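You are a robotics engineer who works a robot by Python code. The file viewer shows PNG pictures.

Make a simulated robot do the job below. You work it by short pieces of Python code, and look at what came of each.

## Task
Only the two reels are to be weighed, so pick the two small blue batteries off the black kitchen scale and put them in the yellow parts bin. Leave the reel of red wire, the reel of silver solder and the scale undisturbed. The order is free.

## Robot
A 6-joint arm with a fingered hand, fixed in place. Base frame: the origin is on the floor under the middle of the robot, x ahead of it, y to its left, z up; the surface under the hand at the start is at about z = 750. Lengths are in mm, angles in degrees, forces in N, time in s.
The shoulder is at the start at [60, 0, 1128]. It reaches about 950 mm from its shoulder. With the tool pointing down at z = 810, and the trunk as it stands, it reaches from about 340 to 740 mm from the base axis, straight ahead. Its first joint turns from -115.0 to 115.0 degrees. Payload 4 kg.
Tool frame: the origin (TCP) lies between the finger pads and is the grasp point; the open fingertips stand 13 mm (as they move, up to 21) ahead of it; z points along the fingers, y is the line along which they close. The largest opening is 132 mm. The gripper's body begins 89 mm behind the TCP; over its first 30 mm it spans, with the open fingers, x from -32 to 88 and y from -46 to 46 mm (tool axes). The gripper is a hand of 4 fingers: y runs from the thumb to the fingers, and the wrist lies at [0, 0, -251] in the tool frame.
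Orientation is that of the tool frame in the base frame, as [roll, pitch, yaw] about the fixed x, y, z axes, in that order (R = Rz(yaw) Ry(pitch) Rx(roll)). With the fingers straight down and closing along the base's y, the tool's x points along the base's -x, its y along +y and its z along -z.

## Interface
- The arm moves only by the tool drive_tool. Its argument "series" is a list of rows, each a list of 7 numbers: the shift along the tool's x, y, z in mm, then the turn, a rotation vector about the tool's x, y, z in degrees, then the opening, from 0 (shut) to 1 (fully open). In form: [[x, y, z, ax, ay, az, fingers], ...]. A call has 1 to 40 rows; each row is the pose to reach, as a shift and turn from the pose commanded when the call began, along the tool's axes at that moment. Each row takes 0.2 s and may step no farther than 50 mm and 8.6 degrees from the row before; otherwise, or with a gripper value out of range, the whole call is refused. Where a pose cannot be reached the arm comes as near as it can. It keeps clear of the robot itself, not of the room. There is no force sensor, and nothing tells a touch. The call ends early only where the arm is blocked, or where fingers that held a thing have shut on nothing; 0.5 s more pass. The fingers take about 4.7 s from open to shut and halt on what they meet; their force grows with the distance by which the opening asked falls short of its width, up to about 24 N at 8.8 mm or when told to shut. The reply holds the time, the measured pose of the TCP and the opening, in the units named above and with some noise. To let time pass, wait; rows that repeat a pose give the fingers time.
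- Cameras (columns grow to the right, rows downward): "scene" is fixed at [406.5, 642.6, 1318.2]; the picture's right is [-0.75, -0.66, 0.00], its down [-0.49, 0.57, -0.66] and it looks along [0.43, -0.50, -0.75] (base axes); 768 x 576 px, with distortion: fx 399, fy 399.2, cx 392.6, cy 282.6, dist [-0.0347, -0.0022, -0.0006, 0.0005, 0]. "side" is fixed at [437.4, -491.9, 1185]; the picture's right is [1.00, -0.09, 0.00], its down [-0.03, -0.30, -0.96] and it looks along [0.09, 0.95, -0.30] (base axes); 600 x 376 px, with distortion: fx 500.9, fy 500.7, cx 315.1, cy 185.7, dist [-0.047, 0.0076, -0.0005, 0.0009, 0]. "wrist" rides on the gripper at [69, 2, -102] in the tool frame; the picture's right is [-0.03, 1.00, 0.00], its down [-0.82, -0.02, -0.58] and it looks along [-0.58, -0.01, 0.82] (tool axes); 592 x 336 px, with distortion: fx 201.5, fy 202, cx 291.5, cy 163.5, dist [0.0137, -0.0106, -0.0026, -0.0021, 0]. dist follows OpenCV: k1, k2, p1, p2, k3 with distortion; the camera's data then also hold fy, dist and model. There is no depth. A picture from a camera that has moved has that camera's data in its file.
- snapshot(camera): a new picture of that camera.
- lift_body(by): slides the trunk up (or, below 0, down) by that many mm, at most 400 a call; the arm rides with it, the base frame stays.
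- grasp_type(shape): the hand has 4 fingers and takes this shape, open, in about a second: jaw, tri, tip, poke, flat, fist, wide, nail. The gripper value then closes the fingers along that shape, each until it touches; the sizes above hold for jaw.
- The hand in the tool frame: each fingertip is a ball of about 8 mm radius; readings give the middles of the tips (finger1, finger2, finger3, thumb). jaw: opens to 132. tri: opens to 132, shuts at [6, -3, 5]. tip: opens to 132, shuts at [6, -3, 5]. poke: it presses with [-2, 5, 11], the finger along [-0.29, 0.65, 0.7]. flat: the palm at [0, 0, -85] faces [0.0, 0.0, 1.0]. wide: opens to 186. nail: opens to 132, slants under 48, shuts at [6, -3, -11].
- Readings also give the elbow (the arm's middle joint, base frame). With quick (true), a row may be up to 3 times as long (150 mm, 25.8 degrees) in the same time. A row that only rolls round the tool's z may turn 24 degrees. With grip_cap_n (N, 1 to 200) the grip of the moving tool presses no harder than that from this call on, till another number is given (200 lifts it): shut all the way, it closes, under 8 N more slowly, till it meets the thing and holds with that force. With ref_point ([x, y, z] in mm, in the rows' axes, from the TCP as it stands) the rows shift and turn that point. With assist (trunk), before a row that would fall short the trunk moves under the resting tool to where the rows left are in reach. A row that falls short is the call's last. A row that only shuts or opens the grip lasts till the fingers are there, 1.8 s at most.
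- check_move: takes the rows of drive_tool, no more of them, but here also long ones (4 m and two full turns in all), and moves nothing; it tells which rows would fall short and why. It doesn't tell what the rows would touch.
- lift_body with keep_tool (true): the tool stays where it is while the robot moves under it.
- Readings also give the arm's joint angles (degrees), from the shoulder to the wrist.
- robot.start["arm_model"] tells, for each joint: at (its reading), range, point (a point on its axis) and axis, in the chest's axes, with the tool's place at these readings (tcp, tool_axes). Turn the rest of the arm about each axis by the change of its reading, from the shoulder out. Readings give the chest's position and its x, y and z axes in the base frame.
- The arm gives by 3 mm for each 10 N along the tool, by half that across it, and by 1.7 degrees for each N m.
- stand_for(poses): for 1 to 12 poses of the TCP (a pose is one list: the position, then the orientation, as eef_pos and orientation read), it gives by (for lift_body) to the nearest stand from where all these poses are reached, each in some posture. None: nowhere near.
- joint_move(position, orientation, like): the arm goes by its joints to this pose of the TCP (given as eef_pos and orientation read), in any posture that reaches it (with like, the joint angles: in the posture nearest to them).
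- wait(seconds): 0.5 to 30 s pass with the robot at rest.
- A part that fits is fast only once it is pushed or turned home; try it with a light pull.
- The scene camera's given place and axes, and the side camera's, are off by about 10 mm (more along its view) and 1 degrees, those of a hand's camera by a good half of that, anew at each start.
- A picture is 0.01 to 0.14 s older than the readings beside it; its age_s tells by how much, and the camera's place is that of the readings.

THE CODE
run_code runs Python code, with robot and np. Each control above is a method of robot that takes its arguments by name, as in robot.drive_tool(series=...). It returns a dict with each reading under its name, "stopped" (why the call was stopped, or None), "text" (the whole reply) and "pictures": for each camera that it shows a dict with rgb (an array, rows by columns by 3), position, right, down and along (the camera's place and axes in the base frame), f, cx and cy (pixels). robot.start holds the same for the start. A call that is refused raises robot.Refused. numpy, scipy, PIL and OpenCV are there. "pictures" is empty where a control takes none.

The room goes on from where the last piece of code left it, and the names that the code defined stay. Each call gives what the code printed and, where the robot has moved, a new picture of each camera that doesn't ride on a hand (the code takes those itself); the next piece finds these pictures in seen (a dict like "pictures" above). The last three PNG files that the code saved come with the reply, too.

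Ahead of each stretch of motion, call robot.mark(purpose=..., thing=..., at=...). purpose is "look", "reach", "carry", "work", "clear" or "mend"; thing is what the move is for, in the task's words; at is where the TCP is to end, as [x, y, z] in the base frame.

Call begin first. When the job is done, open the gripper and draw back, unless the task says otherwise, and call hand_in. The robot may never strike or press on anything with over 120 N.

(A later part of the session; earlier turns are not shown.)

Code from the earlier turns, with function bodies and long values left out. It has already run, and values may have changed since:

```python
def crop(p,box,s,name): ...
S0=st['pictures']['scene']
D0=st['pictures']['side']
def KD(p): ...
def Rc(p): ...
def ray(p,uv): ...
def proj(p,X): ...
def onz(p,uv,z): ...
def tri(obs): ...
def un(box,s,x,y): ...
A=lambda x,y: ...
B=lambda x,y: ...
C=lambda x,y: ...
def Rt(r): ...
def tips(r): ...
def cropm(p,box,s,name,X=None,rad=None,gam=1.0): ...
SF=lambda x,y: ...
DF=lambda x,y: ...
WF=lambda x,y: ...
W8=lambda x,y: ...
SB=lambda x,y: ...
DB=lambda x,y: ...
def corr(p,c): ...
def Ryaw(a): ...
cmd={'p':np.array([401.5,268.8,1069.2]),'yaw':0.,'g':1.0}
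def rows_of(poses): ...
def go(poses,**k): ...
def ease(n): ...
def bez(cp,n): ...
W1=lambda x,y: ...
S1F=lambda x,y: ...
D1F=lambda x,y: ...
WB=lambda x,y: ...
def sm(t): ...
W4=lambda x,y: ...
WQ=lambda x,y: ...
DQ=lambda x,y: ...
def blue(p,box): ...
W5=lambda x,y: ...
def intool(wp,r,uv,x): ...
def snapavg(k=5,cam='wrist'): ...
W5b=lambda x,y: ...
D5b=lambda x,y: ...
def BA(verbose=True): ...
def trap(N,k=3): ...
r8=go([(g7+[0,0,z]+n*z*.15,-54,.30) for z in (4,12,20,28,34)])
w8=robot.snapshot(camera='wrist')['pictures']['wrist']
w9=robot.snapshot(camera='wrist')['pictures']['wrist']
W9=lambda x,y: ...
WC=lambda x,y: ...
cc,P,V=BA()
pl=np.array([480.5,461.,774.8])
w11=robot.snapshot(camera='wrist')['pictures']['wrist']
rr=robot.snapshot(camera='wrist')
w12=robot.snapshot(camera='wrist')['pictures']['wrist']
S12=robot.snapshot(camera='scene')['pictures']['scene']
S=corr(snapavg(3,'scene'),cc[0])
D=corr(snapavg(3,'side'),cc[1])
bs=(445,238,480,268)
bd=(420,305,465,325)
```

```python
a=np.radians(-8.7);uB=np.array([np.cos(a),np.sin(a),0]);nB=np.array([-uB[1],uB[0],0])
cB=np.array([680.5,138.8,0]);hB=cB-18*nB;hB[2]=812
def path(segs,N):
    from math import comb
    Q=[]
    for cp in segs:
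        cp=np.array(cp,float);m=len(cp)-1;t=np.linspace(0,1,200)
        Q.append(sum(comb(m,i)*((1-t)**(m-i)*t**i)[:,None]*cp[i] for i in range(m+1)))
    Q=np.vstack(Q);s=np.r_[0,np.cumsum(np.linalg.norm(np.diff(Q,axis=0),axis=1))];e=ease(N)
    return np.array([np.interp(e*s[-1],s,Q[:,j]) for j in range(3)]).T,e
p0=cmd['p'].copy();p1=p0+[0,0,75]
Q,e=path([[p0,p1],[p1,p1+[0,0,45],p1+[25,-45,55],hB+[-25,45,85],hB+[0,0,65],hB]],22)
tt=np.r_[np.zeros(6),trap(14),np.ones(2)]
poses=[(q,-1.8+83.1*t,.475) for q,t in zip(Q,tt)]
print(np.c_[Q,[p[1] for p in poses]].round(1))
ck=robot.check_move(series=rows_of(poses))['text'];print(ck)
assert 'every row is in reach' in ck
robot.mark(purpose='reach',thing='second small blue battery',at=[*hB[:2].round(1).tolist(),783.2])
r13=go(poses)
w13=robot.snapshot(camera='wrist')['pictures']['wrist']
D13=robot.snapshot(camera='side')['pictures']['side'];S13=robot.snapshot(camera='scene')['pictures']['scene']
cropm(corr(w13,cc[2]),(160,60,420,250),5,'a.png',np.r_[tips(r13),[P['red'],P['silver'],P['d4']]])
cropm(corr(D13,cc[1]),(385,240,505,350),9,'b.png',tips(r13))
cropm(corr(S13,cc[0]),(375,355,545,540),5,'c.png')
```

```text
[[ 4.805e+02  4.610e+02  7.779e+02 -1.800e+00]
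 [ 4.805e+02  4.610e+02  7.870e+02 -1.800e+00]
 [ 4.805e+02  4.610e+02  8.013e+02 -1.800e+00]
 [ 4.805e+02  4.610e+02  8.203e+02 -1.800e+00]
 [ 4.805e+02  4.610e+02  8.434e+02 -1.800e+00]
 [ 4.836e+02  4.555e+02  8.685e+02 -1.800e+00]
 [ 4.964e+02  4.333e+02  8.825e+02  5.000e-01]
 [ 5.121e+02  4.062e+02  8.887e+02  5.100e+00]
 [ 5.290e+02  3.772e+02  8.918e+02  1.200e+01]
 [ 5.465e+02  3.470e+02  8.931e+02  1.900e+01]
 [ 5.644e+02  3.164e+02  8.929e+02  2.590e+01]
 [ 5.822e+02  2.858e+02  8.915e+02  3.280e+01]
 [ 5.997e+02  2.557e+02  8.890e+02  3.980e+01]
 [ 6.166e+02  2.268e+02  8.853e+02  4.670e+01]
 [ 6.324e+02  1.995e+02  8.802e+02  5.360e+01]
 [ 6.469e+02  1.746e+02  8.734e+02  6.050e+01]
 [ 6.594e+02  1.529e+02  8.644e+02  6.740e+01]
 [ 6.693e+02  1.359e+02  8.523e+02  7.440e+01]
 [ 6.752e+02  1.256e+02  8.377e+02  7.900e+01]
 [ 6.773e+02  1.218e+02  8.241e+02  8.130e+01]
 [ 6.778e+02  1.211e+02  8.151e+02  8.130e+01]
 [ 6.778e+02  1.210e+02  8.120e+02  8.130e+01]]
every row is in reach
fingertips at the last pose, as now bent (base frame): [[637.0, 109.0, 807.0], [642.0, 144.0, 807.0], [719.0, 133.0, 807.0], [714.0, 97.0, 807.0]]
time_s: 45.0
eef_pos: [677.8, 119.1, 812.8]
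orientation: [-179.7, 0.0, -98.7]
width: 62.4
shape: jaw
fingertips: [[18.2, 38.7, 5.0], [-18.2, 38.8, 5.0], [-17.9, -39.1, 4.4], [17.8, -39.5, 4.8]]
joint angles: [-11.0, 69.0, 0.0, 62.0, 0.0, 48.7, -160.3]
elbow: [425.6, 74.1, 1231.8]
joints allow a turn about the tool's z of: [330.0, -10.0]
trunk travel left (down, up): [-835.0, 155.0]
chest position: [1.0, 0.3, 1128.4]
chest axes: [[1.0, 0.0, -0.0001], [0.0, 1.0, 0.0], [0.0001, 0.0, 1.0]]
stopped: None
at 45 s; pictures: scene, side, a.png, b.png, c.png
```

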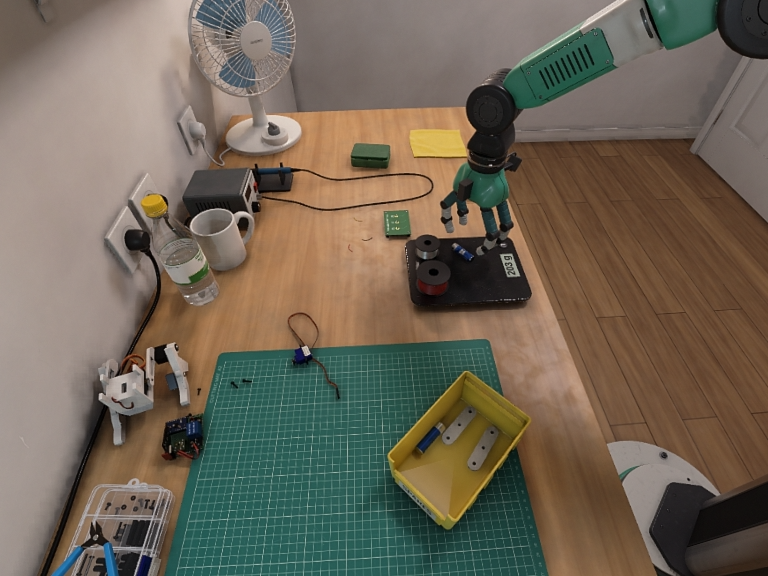

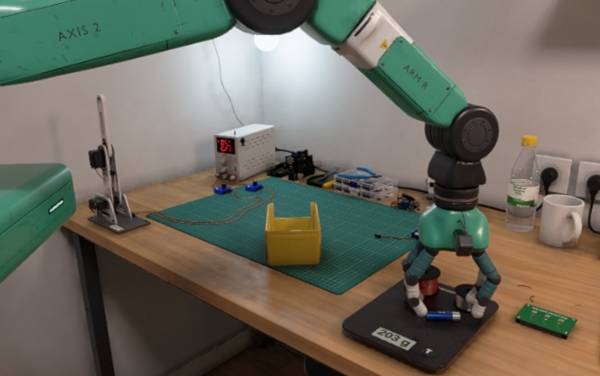

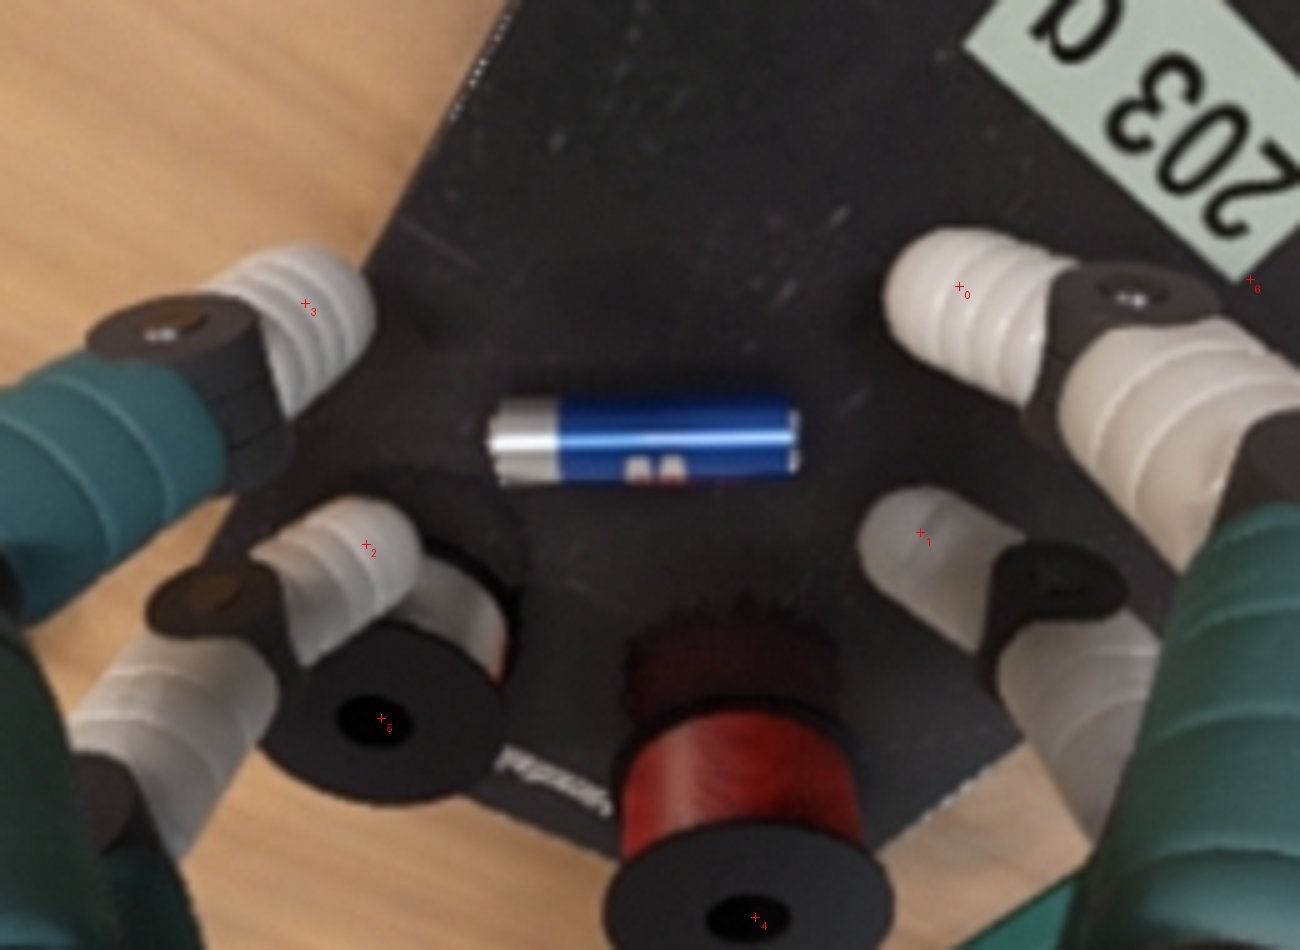

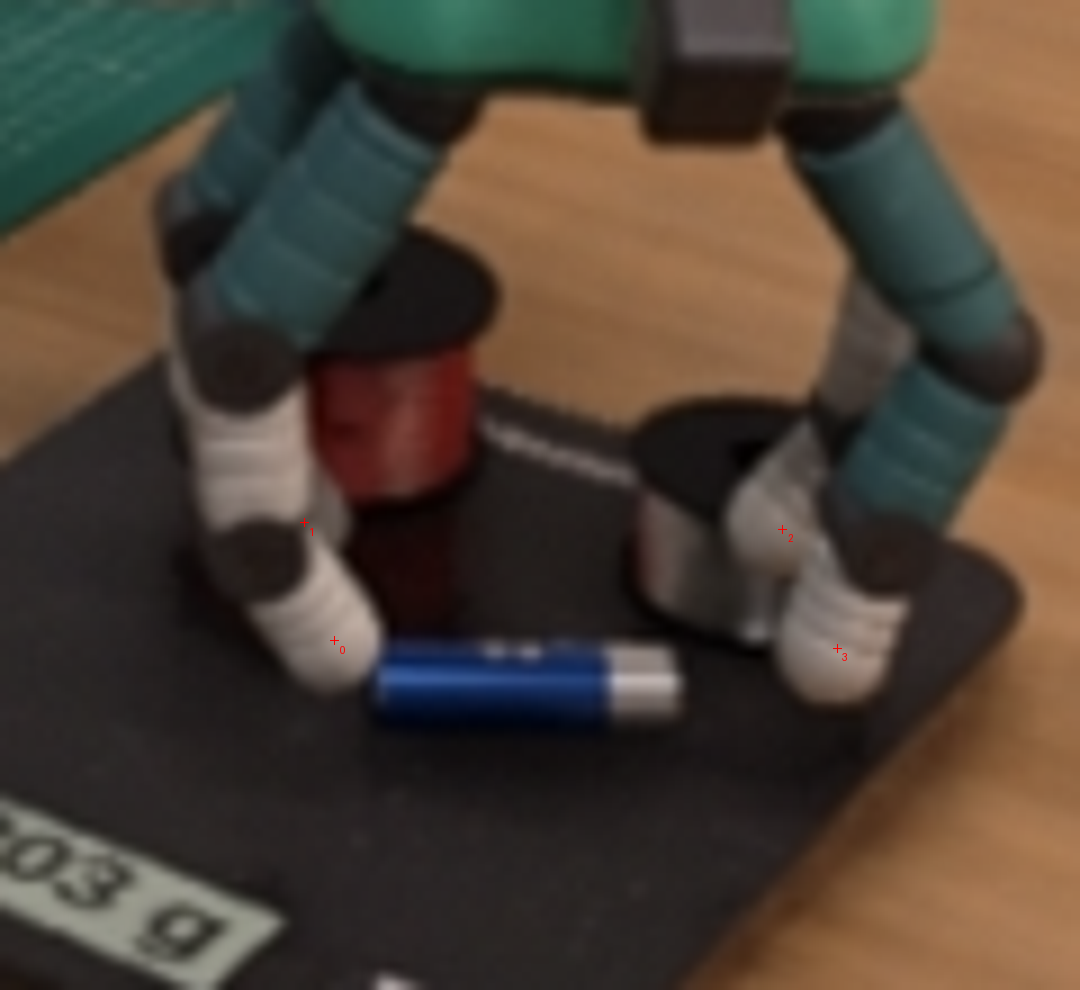

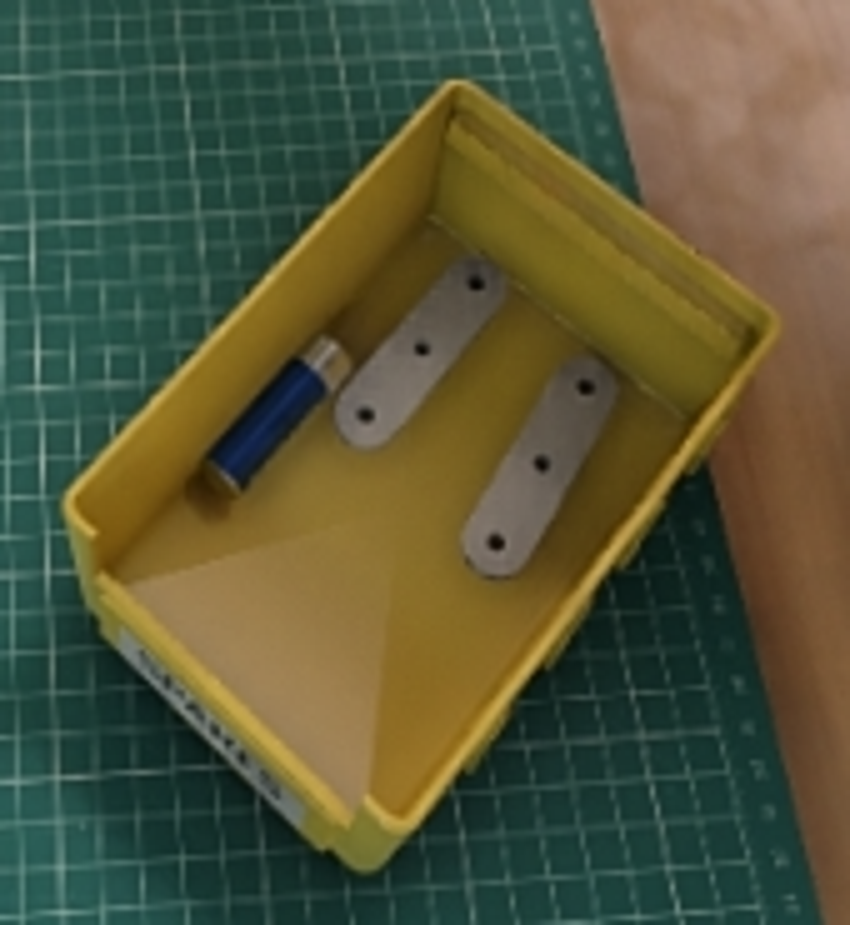

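```python
W13=lambda x,y:un((160,60),5,x,y)
w=corr(w13,cc[2]);R=Rt(r13)
tcp=np.array(w13['position'])-R@np.array([69.4,1.6,-102.3]);print(tcp,r13['eef_pos'],cmd['p'])
for uv in[(494,443),(559,442),(797,439)]:
    X=onz(w,W13(*uv),776.8);print(X.round(1),((X-tcp)@R).round(1))
for uv in [(680,397),(680,485)]:
    X=onz(w,W13(*uv),776.8);print(X.round(1),((X-tcp)@R).round(1))
w_=corr(w8,cc[2]);R_=Rt(r8);t_=np.array(w8['position'])-R_@np.array([69.4,1.6,-102.3])
for uv in[(468,487),(541,485),(816,481)]:
    X=onz(w_,un((160,70),5,*uv),t_[2]-6.5);print('A held',((X-t_)@R_).round(1))
print(onz(w,W13(1238,283),769.6),P['d4'],onz(w,W13(963,46),769.9),P['d1'],onz(w,W13(375,721),794.4),P['silver'])
```

```text
[678.20854544 120.17844054 812.90977985] [677.8, 119.1, 812.8] [677.77730524 121.00711004 812.        ]
[706.5 135.9 776.8] [-19.8 -25.4  36.2]
[695.8 137.5 776.8] [-19.8 -14.5  36.2]
[656.4 143.8 776.8] [-20.   25.3  36. ]
[674.4 132.6 776.8] [-11.7   5.8  36.1]
[677.2 149.5 776.8] [-28.8   5.6  36.1]
A held [-17.1 -24.9   6.5]
A held [-16.9 -14.5   6.5]
A held [-17.1  24.5   6.6]
[584.49862063 131.74708898 769.6       ] [582.70047988 131.499185   769.61563257] [627.53877832  89.20000159 769.9       ] [626.04050097  89.1476965  769.92785477] [738.16897213 179.03962436 794.4       ] [736.80500924 178.6860025  794.44620359]
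at 45 s; pictures: none, as the robot has not moved
```

```python
gB=hB+1.9*nB;gB[2]=782.8
robot.mark(purpose='reach',thing='second small blue battery',at=gB.round(1).tolist())
Q,e=bez([cmd['p'],[*gB[:2],800],gB],4)
r14=go([(q,81.3,.475) for q in Q])
w14=robot.snapshot(camera='wrist')['pictures']['wrist'];b=blue(w14,(250,145,335,195));print(b)
if r14['stopped'] is None and abs(b[0]-295)<4 and abs(b[1]-168.5)<2.5:
    r15=go([(gB,81.3,.30)],grip_cap_n=8)
w15=robot.snapshot(camera='wrist')['pictures']['wrist'];print(blue(w15,(250,145,335,195)))
D15=robot.snapshot(camera='side')['pictures']['side']
cropm(corr(w14,cc[2]),(160,60,460,250),4,'a.png')
cropm(corr(w15,cc[2]),(160,60,460,250),4,'b.png')
cropm(corr(D15,cc[1]),(365,250,505,360),8,'c.png')
```

```text
time_s: 46.2
eef_pos: [678.4, 123.7, 782.0]
orientation: [-179.7, 0.0, -98.8]
width: 62.4
shape: jaw
fingertips: [[18.2, 38.7, 5.0], [-18.2, 38.8, 5.0], [-17.9, -39.1, 4.4], [17.8, -39.5, 4.8]]
joint angles: [-11.3, 72.4, 0.0, 60.2, 0.0, 47.1, -160.0]
elbow: [435.6, 74.4, 1209.3]
joints allow a turn about the tool's z of: [330.0, -10.0]
trunk travel left (down, up): [-835.0, 155.0]
chest position: [0.9, 0.3, 1128.4]
chest axes: [[1.0, 0.0, 0.0], [0.0, 1.0, 0.0], [0.0, 0.0, 1.0]]
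stopped: None
(np.float64(295.0628385698808), np.float64(165.24052004333694))
(np.float64(294.8535300316122), np.float64(165.15279241306638))
at 46 s; pictures: scene, side, a.png, b.png, c.png
```

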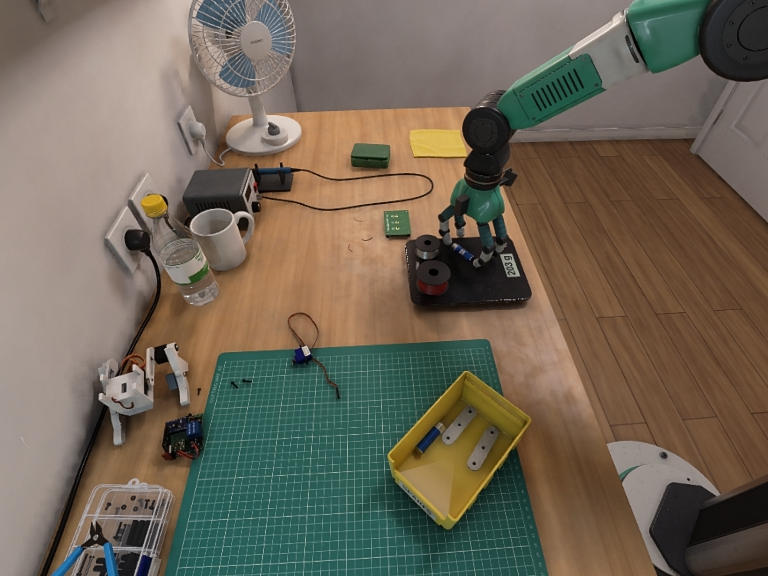

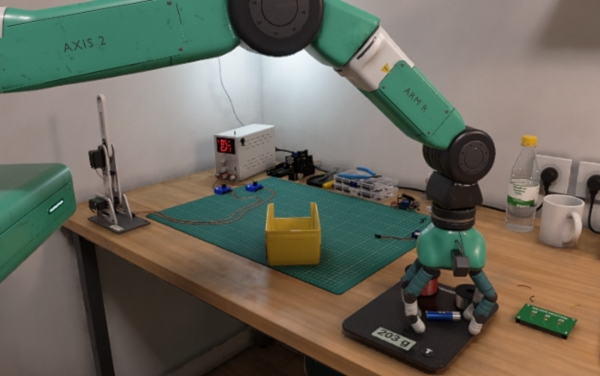

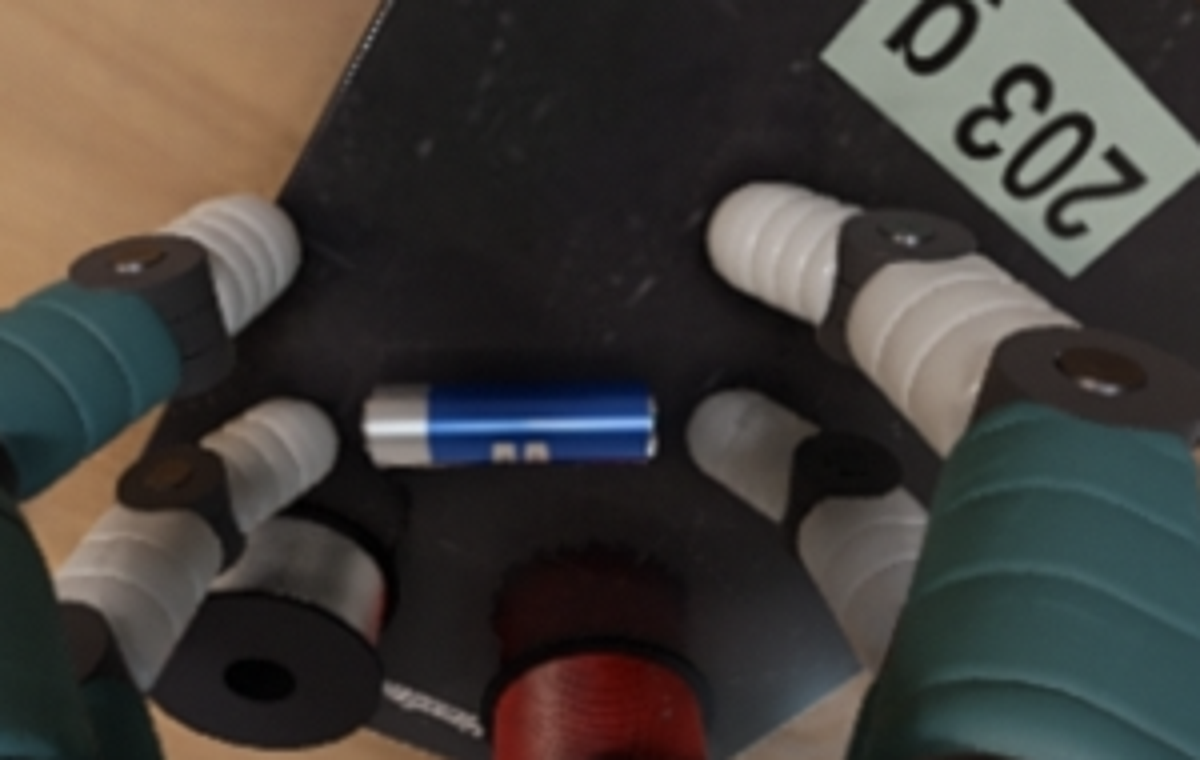

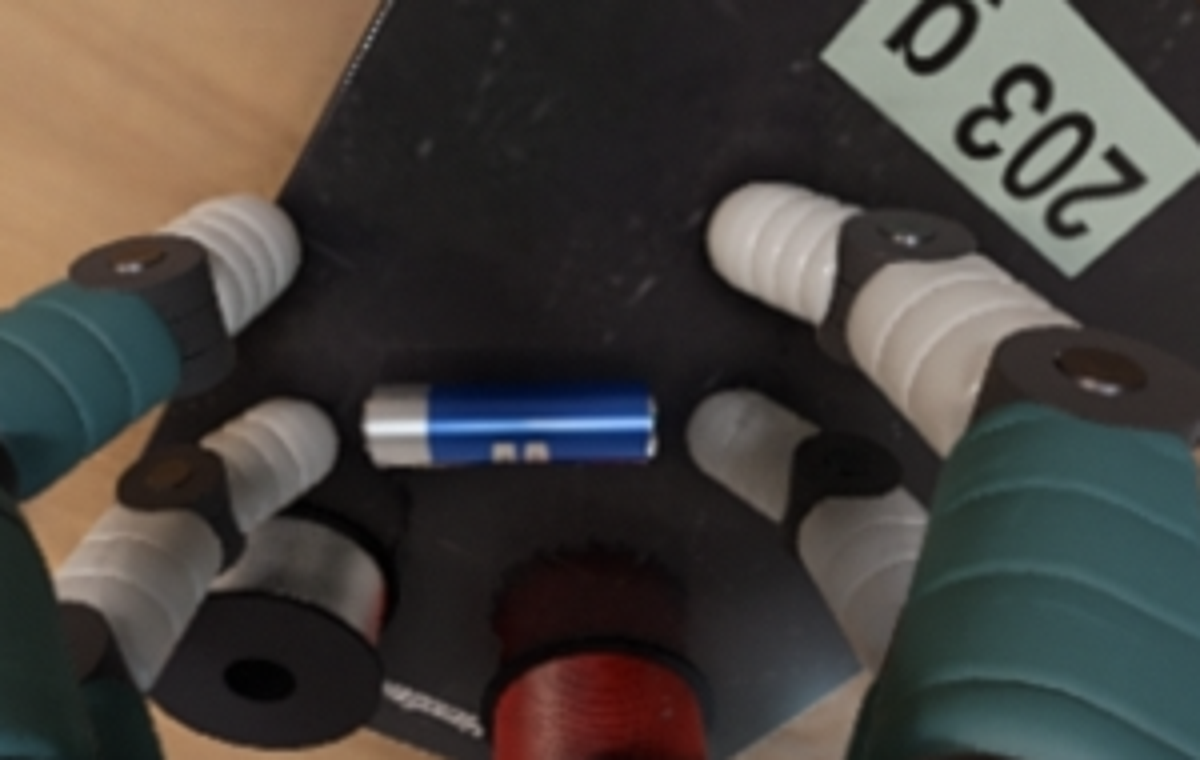

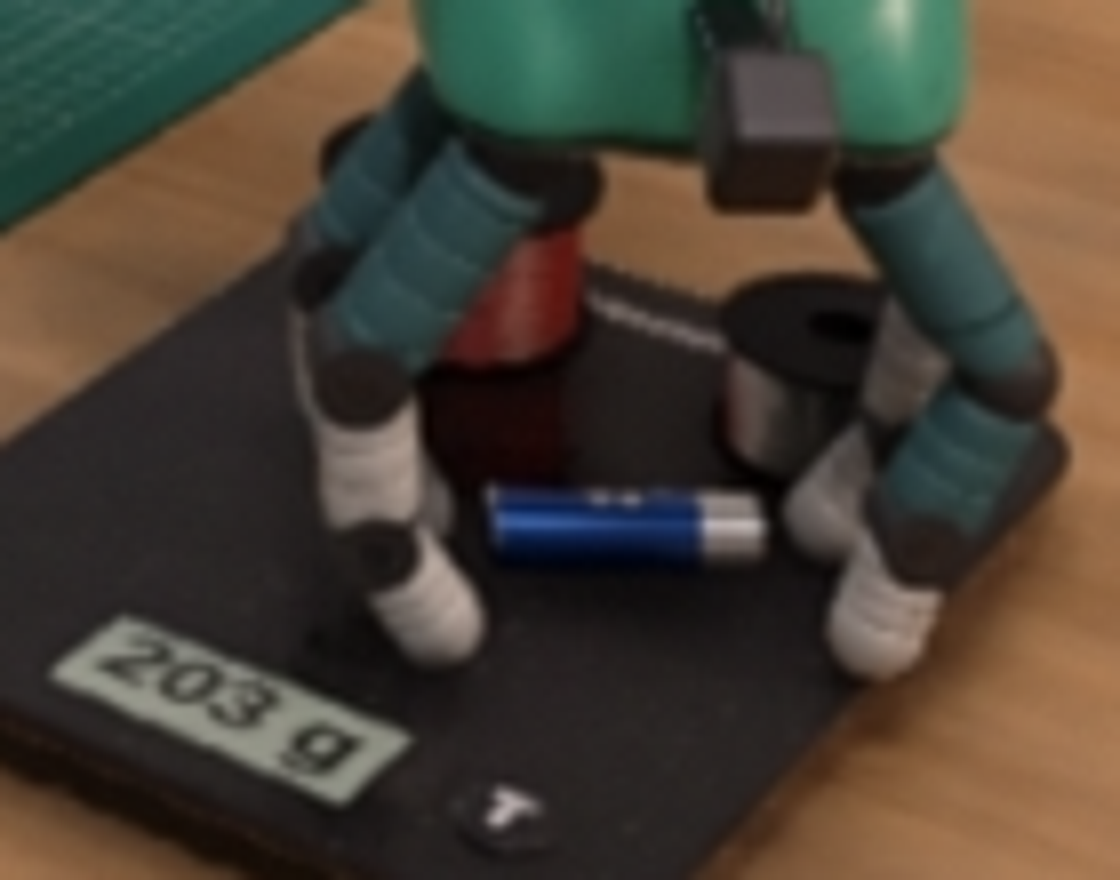

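```python
gB2=gB-0.9*nB
robot.mark(purpose='reach',thing='second small blue battery',at=gB2.round(1).tolist())
r15=go([(gB2,81.3,.44),(gB2,81.3,.30)],grip_cap_n=8)
w15=robot.snapshot(camera='wrist')['pictures']['wrist'];b=blue(w15,(250,145,335,195));print(b)
ft=np.array(r15['fingertips']);gap=ft[1,1]-ft[2,1];print(gap)
if r15['stopped'] is None and gap>58 and abs(b[1]-167)<3:
    robot.mark(purpose='carry',thing='second small blue battery, to the yellow parts bin',at=[457,462,778])
    r16=go([(gB2+[0,0,z],81.3,.30) for z in (4,12,20,28,34)])
w16=robot.snapshot(camera='wrist')['pictures']['wrist'];print(blue(w16,(250,145,335,195)))
D16=robot.snapshot(camera='side')['pictures']['side']
cropm(corr(w15,cc[2]),(160,60,460,250),4,'a.png')
cropm(corr(w16,cc[2]),(160,60,460,250),4,'b.png')
cropm(corr(D16,cc[1]),(365,250,505,360),8,'c.png')
```

```text
time_s: 48.0
eef_pos: [677.6, 122.0, 783.3]
orientation: [-179.7, 0.1, -98.8]
width: 39.9
shape: jaw
fingertips: [[17.7, 25.3, 4.5], [-18.1, 30.8, 6.1], [-17.9, -32.0, 5.8], [18.1, -27.1, 5.1]]
joint angles: [-11.2, 72.3, 0.0, 60.4, 0.1, 47.0, -160.1]
elbow: [438.6, 73.7, 1211.9]
joints allow a turn about the tool's z of: [330.0, -10.0]
trunk travel left (down, up): [-835.0, 155.0]
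chest position: [0.7, 0.3, 1128.5]
chest axes: [[1.0, 0.0, 0.0002], [0.0, 1.0, 0.0], [-0.0002, 0.0, 1.0]]
stopped: None
(np.float64(295.1009564293305), np.float64(166.08714133900105))
62.8
time_s: 49.6
eef_pos: [677.9, 123.7, 818.5]
orientation: [-179.7, 0.0, -98.8]
width: 40.2
shape: jaw
fingertips: [[18.1, 26.9, 4.9], [-18.1, 30.8, 6.1], [-18.2, -29.6, 5.9], [18.2, -27.6, 5.0]]
joint angles: [-11.2, 68.5, 0.0, 62.0, 0.0, 49.2, -160.1]
elbow: [429.6, 73.2, 1237.9]
joints allow a turn about the tool's z of: [330.0, -10.0]
trunk travel left (down, up): [-835.0, 155.0]
chest position: [0.9, 0.3, 1128.4]
chest axes: [[1.0, 0.0, 0.0], [0.0, 1.0, 0.0], [0.0, 0.0, 1.0]]
stopped: None
(np.float64(295.7281348788198), np.float64(165.86933614330874))
at 50 s; pictures: scene, side, a.png, b.png, c.png
```

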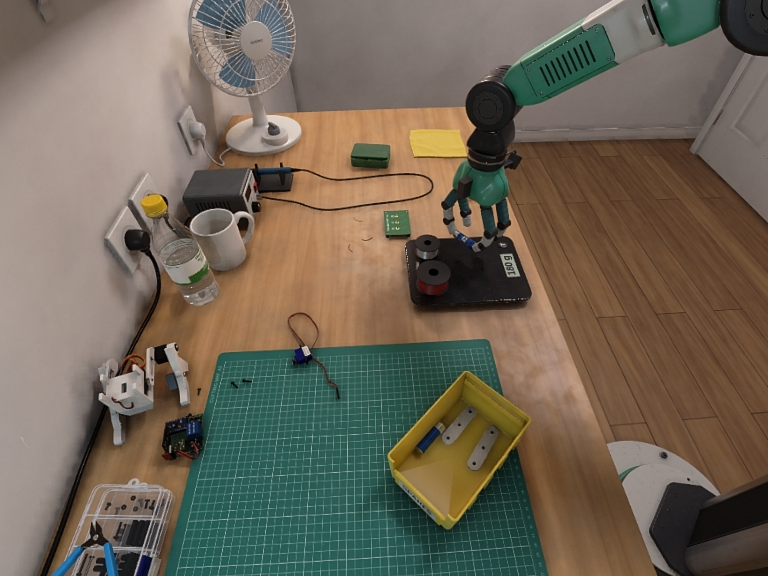

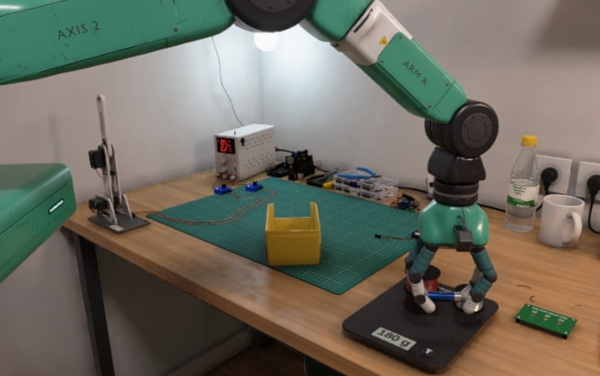

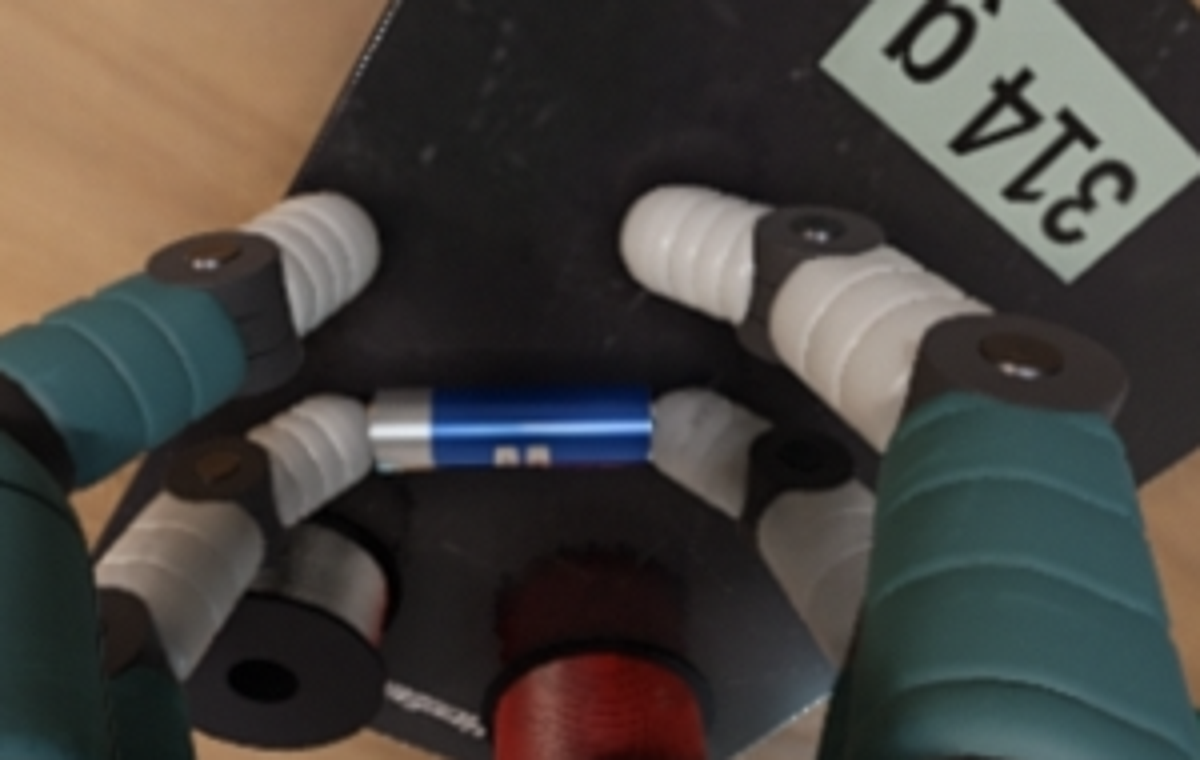

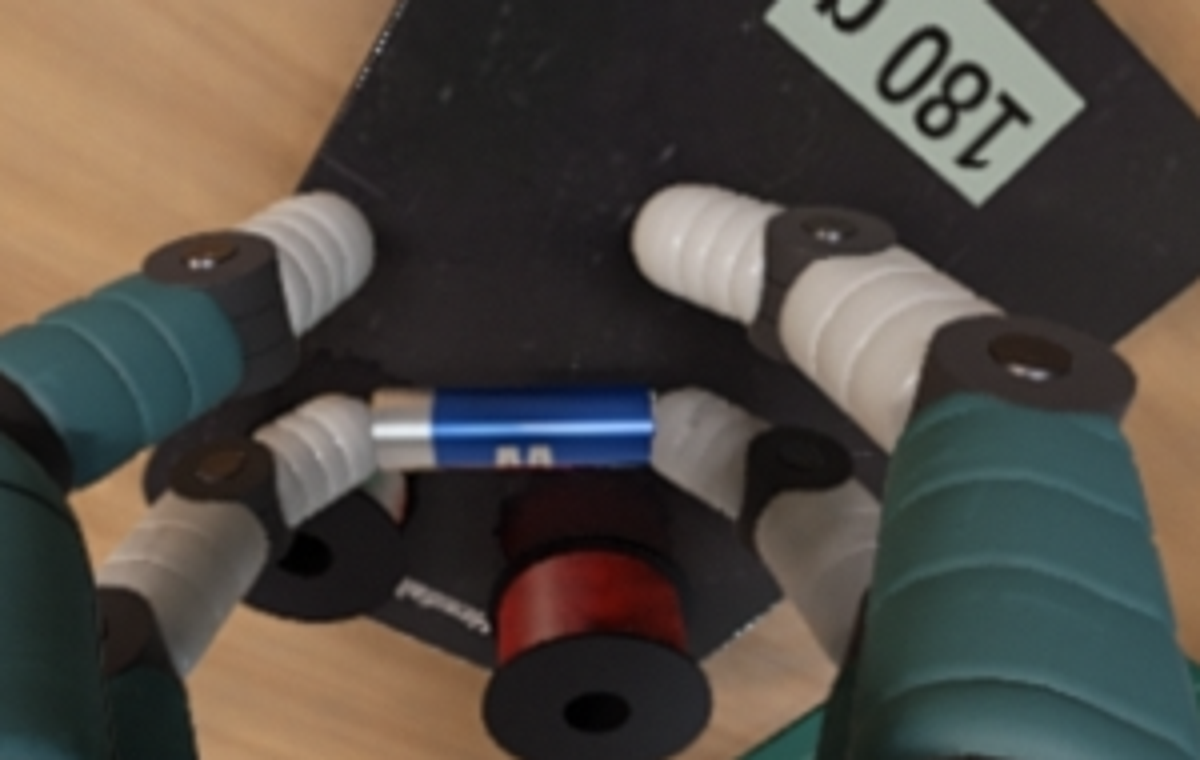

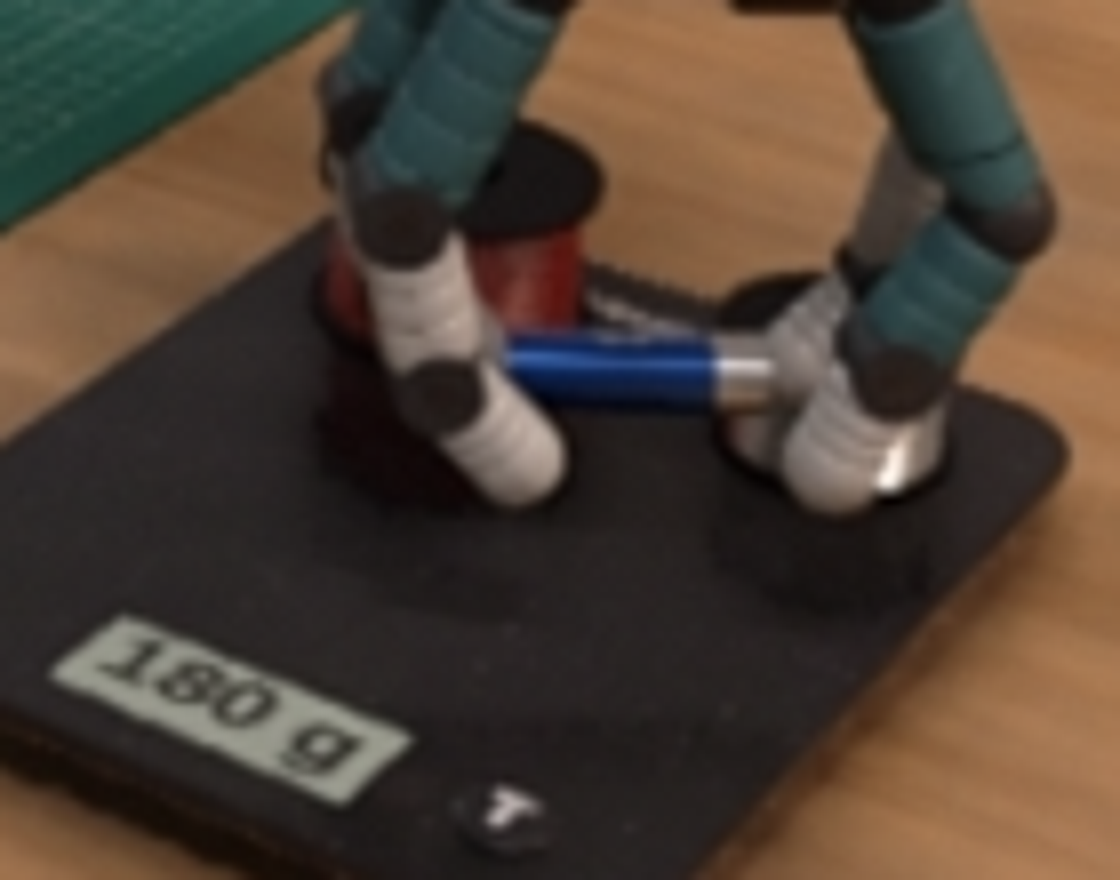

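```python
print([onz(V['S'],SB(*uv),761).round(1) for uv in[(366,415),(476,283),(495,542),(585,387)]],onz(V['S'],SB(277,417),766).round(1))
hb=np.array([456.5,461.,852.]);p0=cmd['p'].copy()
Q,e=bez([p0,p0+[-5,0,65],[590,190,890],hb+[25,-70,55],hb+[0,0,35],hb],22)
tt=np.r_[np.zeros(3),trap(16),np.ones(3)]
poses=[(q,81.3-83.1*t,.30) for q,t in zip(Q,tt)]
assert all(q[2]>851 for q in Q if q[1]>160)
robot.mark(purpose='carry',thing='second small blue battery, to the yellow parts bin',at=[456.5,461,777.5])
r17=go(poses)
w17=robot.snapshot(camera='wrist')['pictures']['wrist'];print(blue(w17,(250,152,335,195)))
D17=robot.snapshot(camera='side')['pictures']['side']
cropm(corr(w17,cc[2]),(60,0,520,300),3,'a.png',np.r_[[P[k] for k in('bin1','bin2','bin3','bin4','fl')],tips(r17)*[1,1,0]+[0,0,760]])
cropm(corr(D17,cc[1]),(235,130,345,275),7,'b.png',tips(r17))
```

```text
[array([489.4, 441.5, 761. ]), array([488.4, 389.4, 761. ]), array([443.1, 446.1, 761. ]), array([447.9, 394.5, 761. ])] [506.8 459.9 766. ]
time_s: 54.5
eef_pos: [456.3, 460.3, 853.0]
orientation: [-179.9, 0.1, 178.3]
width: 39.9
shape: jaw
fingertips: [[18.1, 26.9, 4.9], [-17.4, 30.3, 5.3], [-18.3, -29.4, 5.3], [18.2, -27.6, 5.0]]
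joint angles: [-49.3, 61.9, 0.0, 70.6, -0.2, 47.6, -38.8]
elbow: [293.3, 271.3, 1278.9]
joints allow a turn about the tool's z of: [210.0, -130.0]
trunk travel left (down, up): [-835.0, 155.0]
chest position: [0.9, 0.3, 1128.4]
chest axes: [[1.0, 0.0, 0.0], [0.0, 1.0, 0.0], [0.0, 0.0, 1.0]]
stopped: None
(np.float64(294.42282749675746), np.float64(166.1011673151751))
at 55 s; pictures: scene, side, a.png, b.png
```

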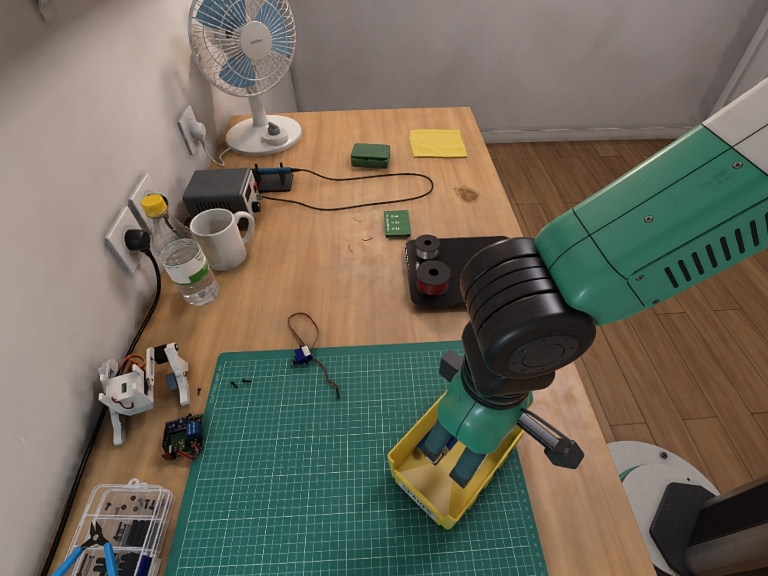

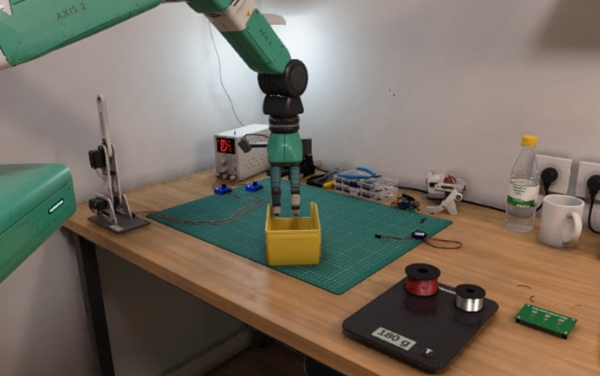

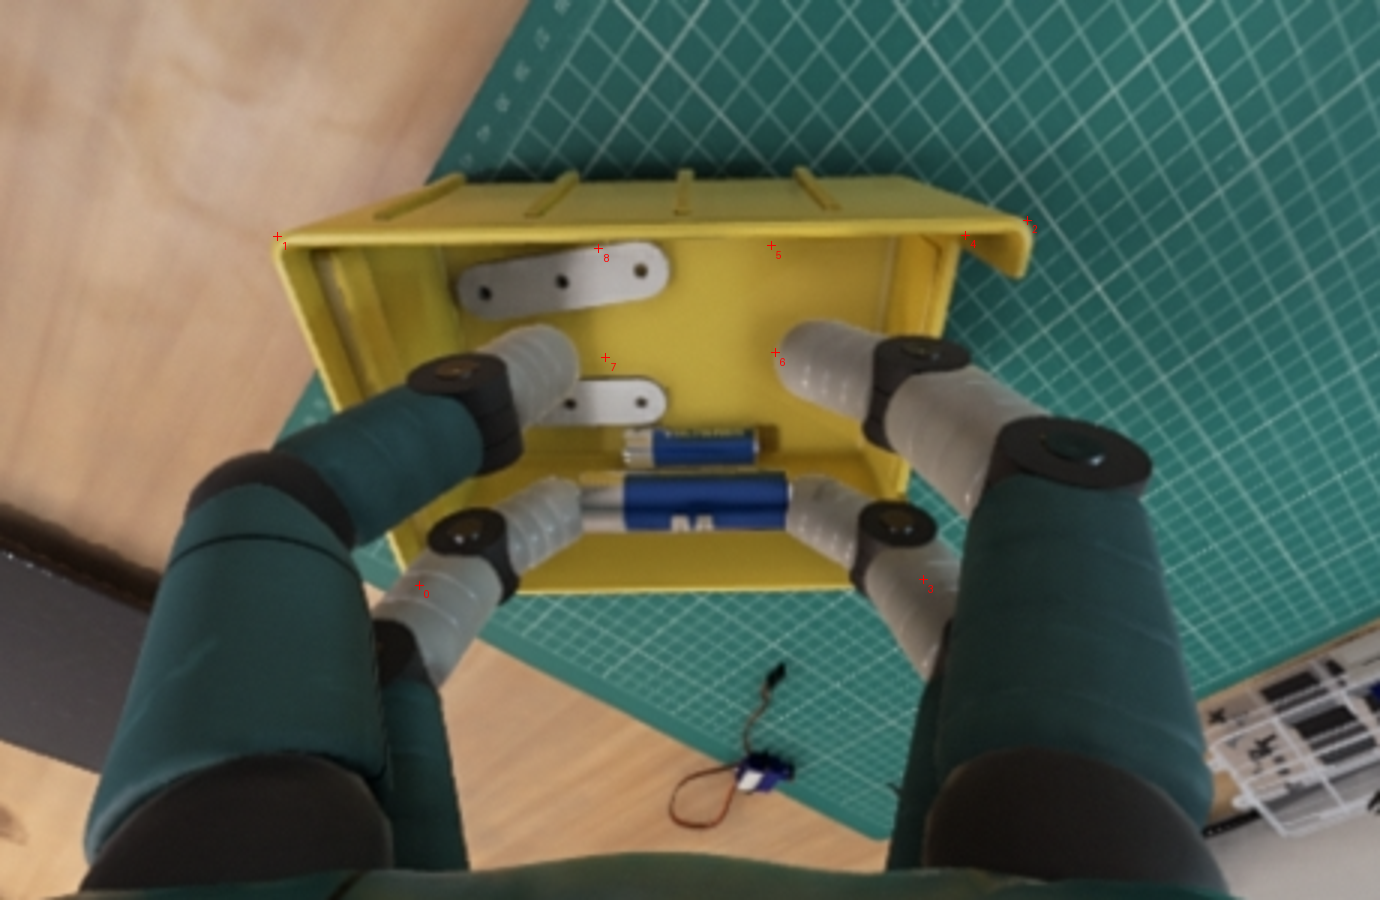

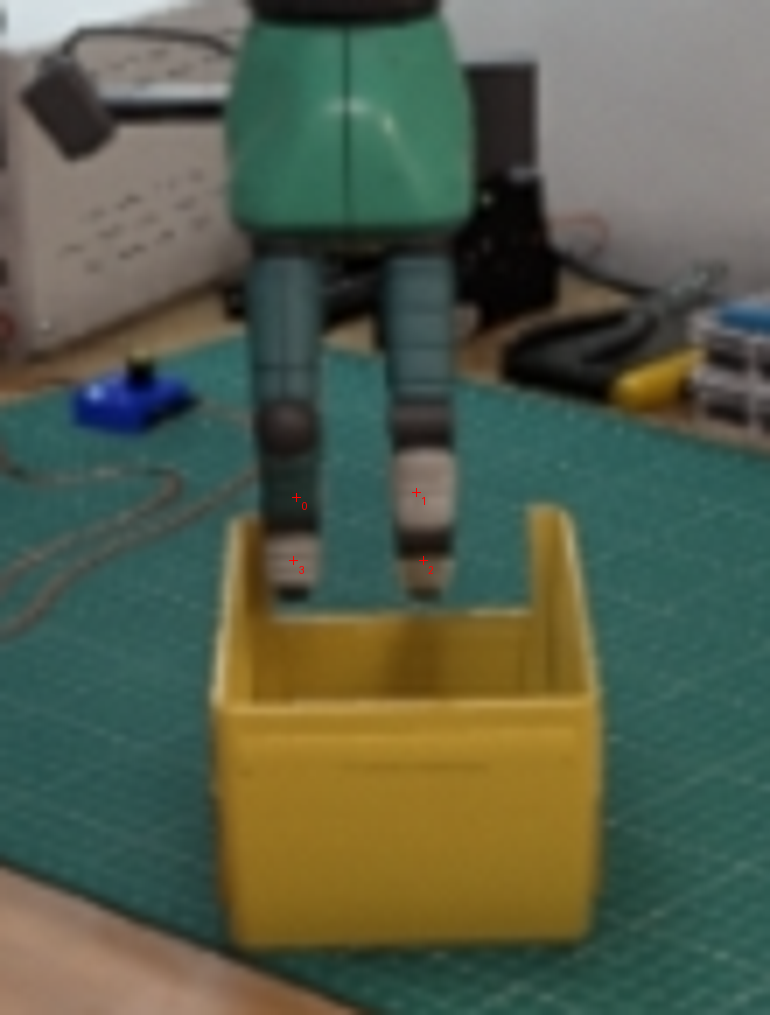

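```python
pl=np.array([456.2,461.3,777.]);p0=cmd['p'].copy()
Q,e=bez([p0,pl],7)
robot.mark(purpose='carry',thing='second small blue battery, to the yellow parts bin',at=pl.tolist())
r18=go([(q,-1.8,.30) for q in Q])
if r18['stopped'] is None and abs(r18['eef_pos'][2]-pl[2])<3:
    robot.mark(purpose='clear',thing='second small blue battery in the yellow parts bin',at=pl.tolist())
    r19=go([(pl,-1.8,.48)])
w19=robot.snapshot(camera='wrist')['pictures']['wrist'];S19=robot.snapshot(camera='scene')['pictures']['scene']
cropm(corr(w19,cc[2]),(60,0,520,300),3,'a.png',gam=.8)
cropm(corr(S19,cc[0]),(375,355,565,545),5,'c.png')
```

```text
time_s: 56.4
eef_pos: [456.7, 462.4, 775.2]
orientation: [-179.9, 0.1, 178.3]
width: 40.1
shape: jaw
fingertips: [[18.1, 26.9, 4.9], [-17.4, 30.3, 5.3], [-18.3, -29.4, 5.3], [18.2, -27.6, 5.0]]
joint angles: [-49.4, 70.3, 0.0, 67.4, -0.3, 42.4, -38.7]
elbow: [307.9, 285.5, 1223.8]
joints allow a turn about the tool's z of: [210.0, -130.0]
trunk travel left (down, up): [-835.0, 155.0]
chest position: [0.9, 0.3, 1128.4]
chest axes: [[1.0, 0.0, 0.0], [0.0, 1.0, 0.0], [0.0, 0.0, 1.0]]
stopped: None
time_s: 59.0
eef_pos: [456.8, 462.4, 775.4]
orientation: [-179.9, 0.1, 178.3]
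width: 62.7
shape: jaw
fingertips: [[17.7, 39.9, 4.8], [-18.5, 38.9, 5.1], [-18.2, -40.0, 5.3], [18.3, -41.0, 5.2]]
joint angles: [-49.4, 70.3, 0.0, 67.4, -0.3, 42.3, -38.7]
elbow: [307.9, 285.5, 1223.8]
joints allow a turn about the tool's z of: [210.0, -130.0]
trunk travel left (down, up): [-835.0, 155.0]
chest position: [0.9, 0.3, 1128.4]
chest axes: [[1.0, 0.0, 0.0], [0.0, 1.0, 0.0], [0.0, 0.0, 1.0]]
stopped: None
at 59 s; pictures: scene, side, a.png, c.png
```

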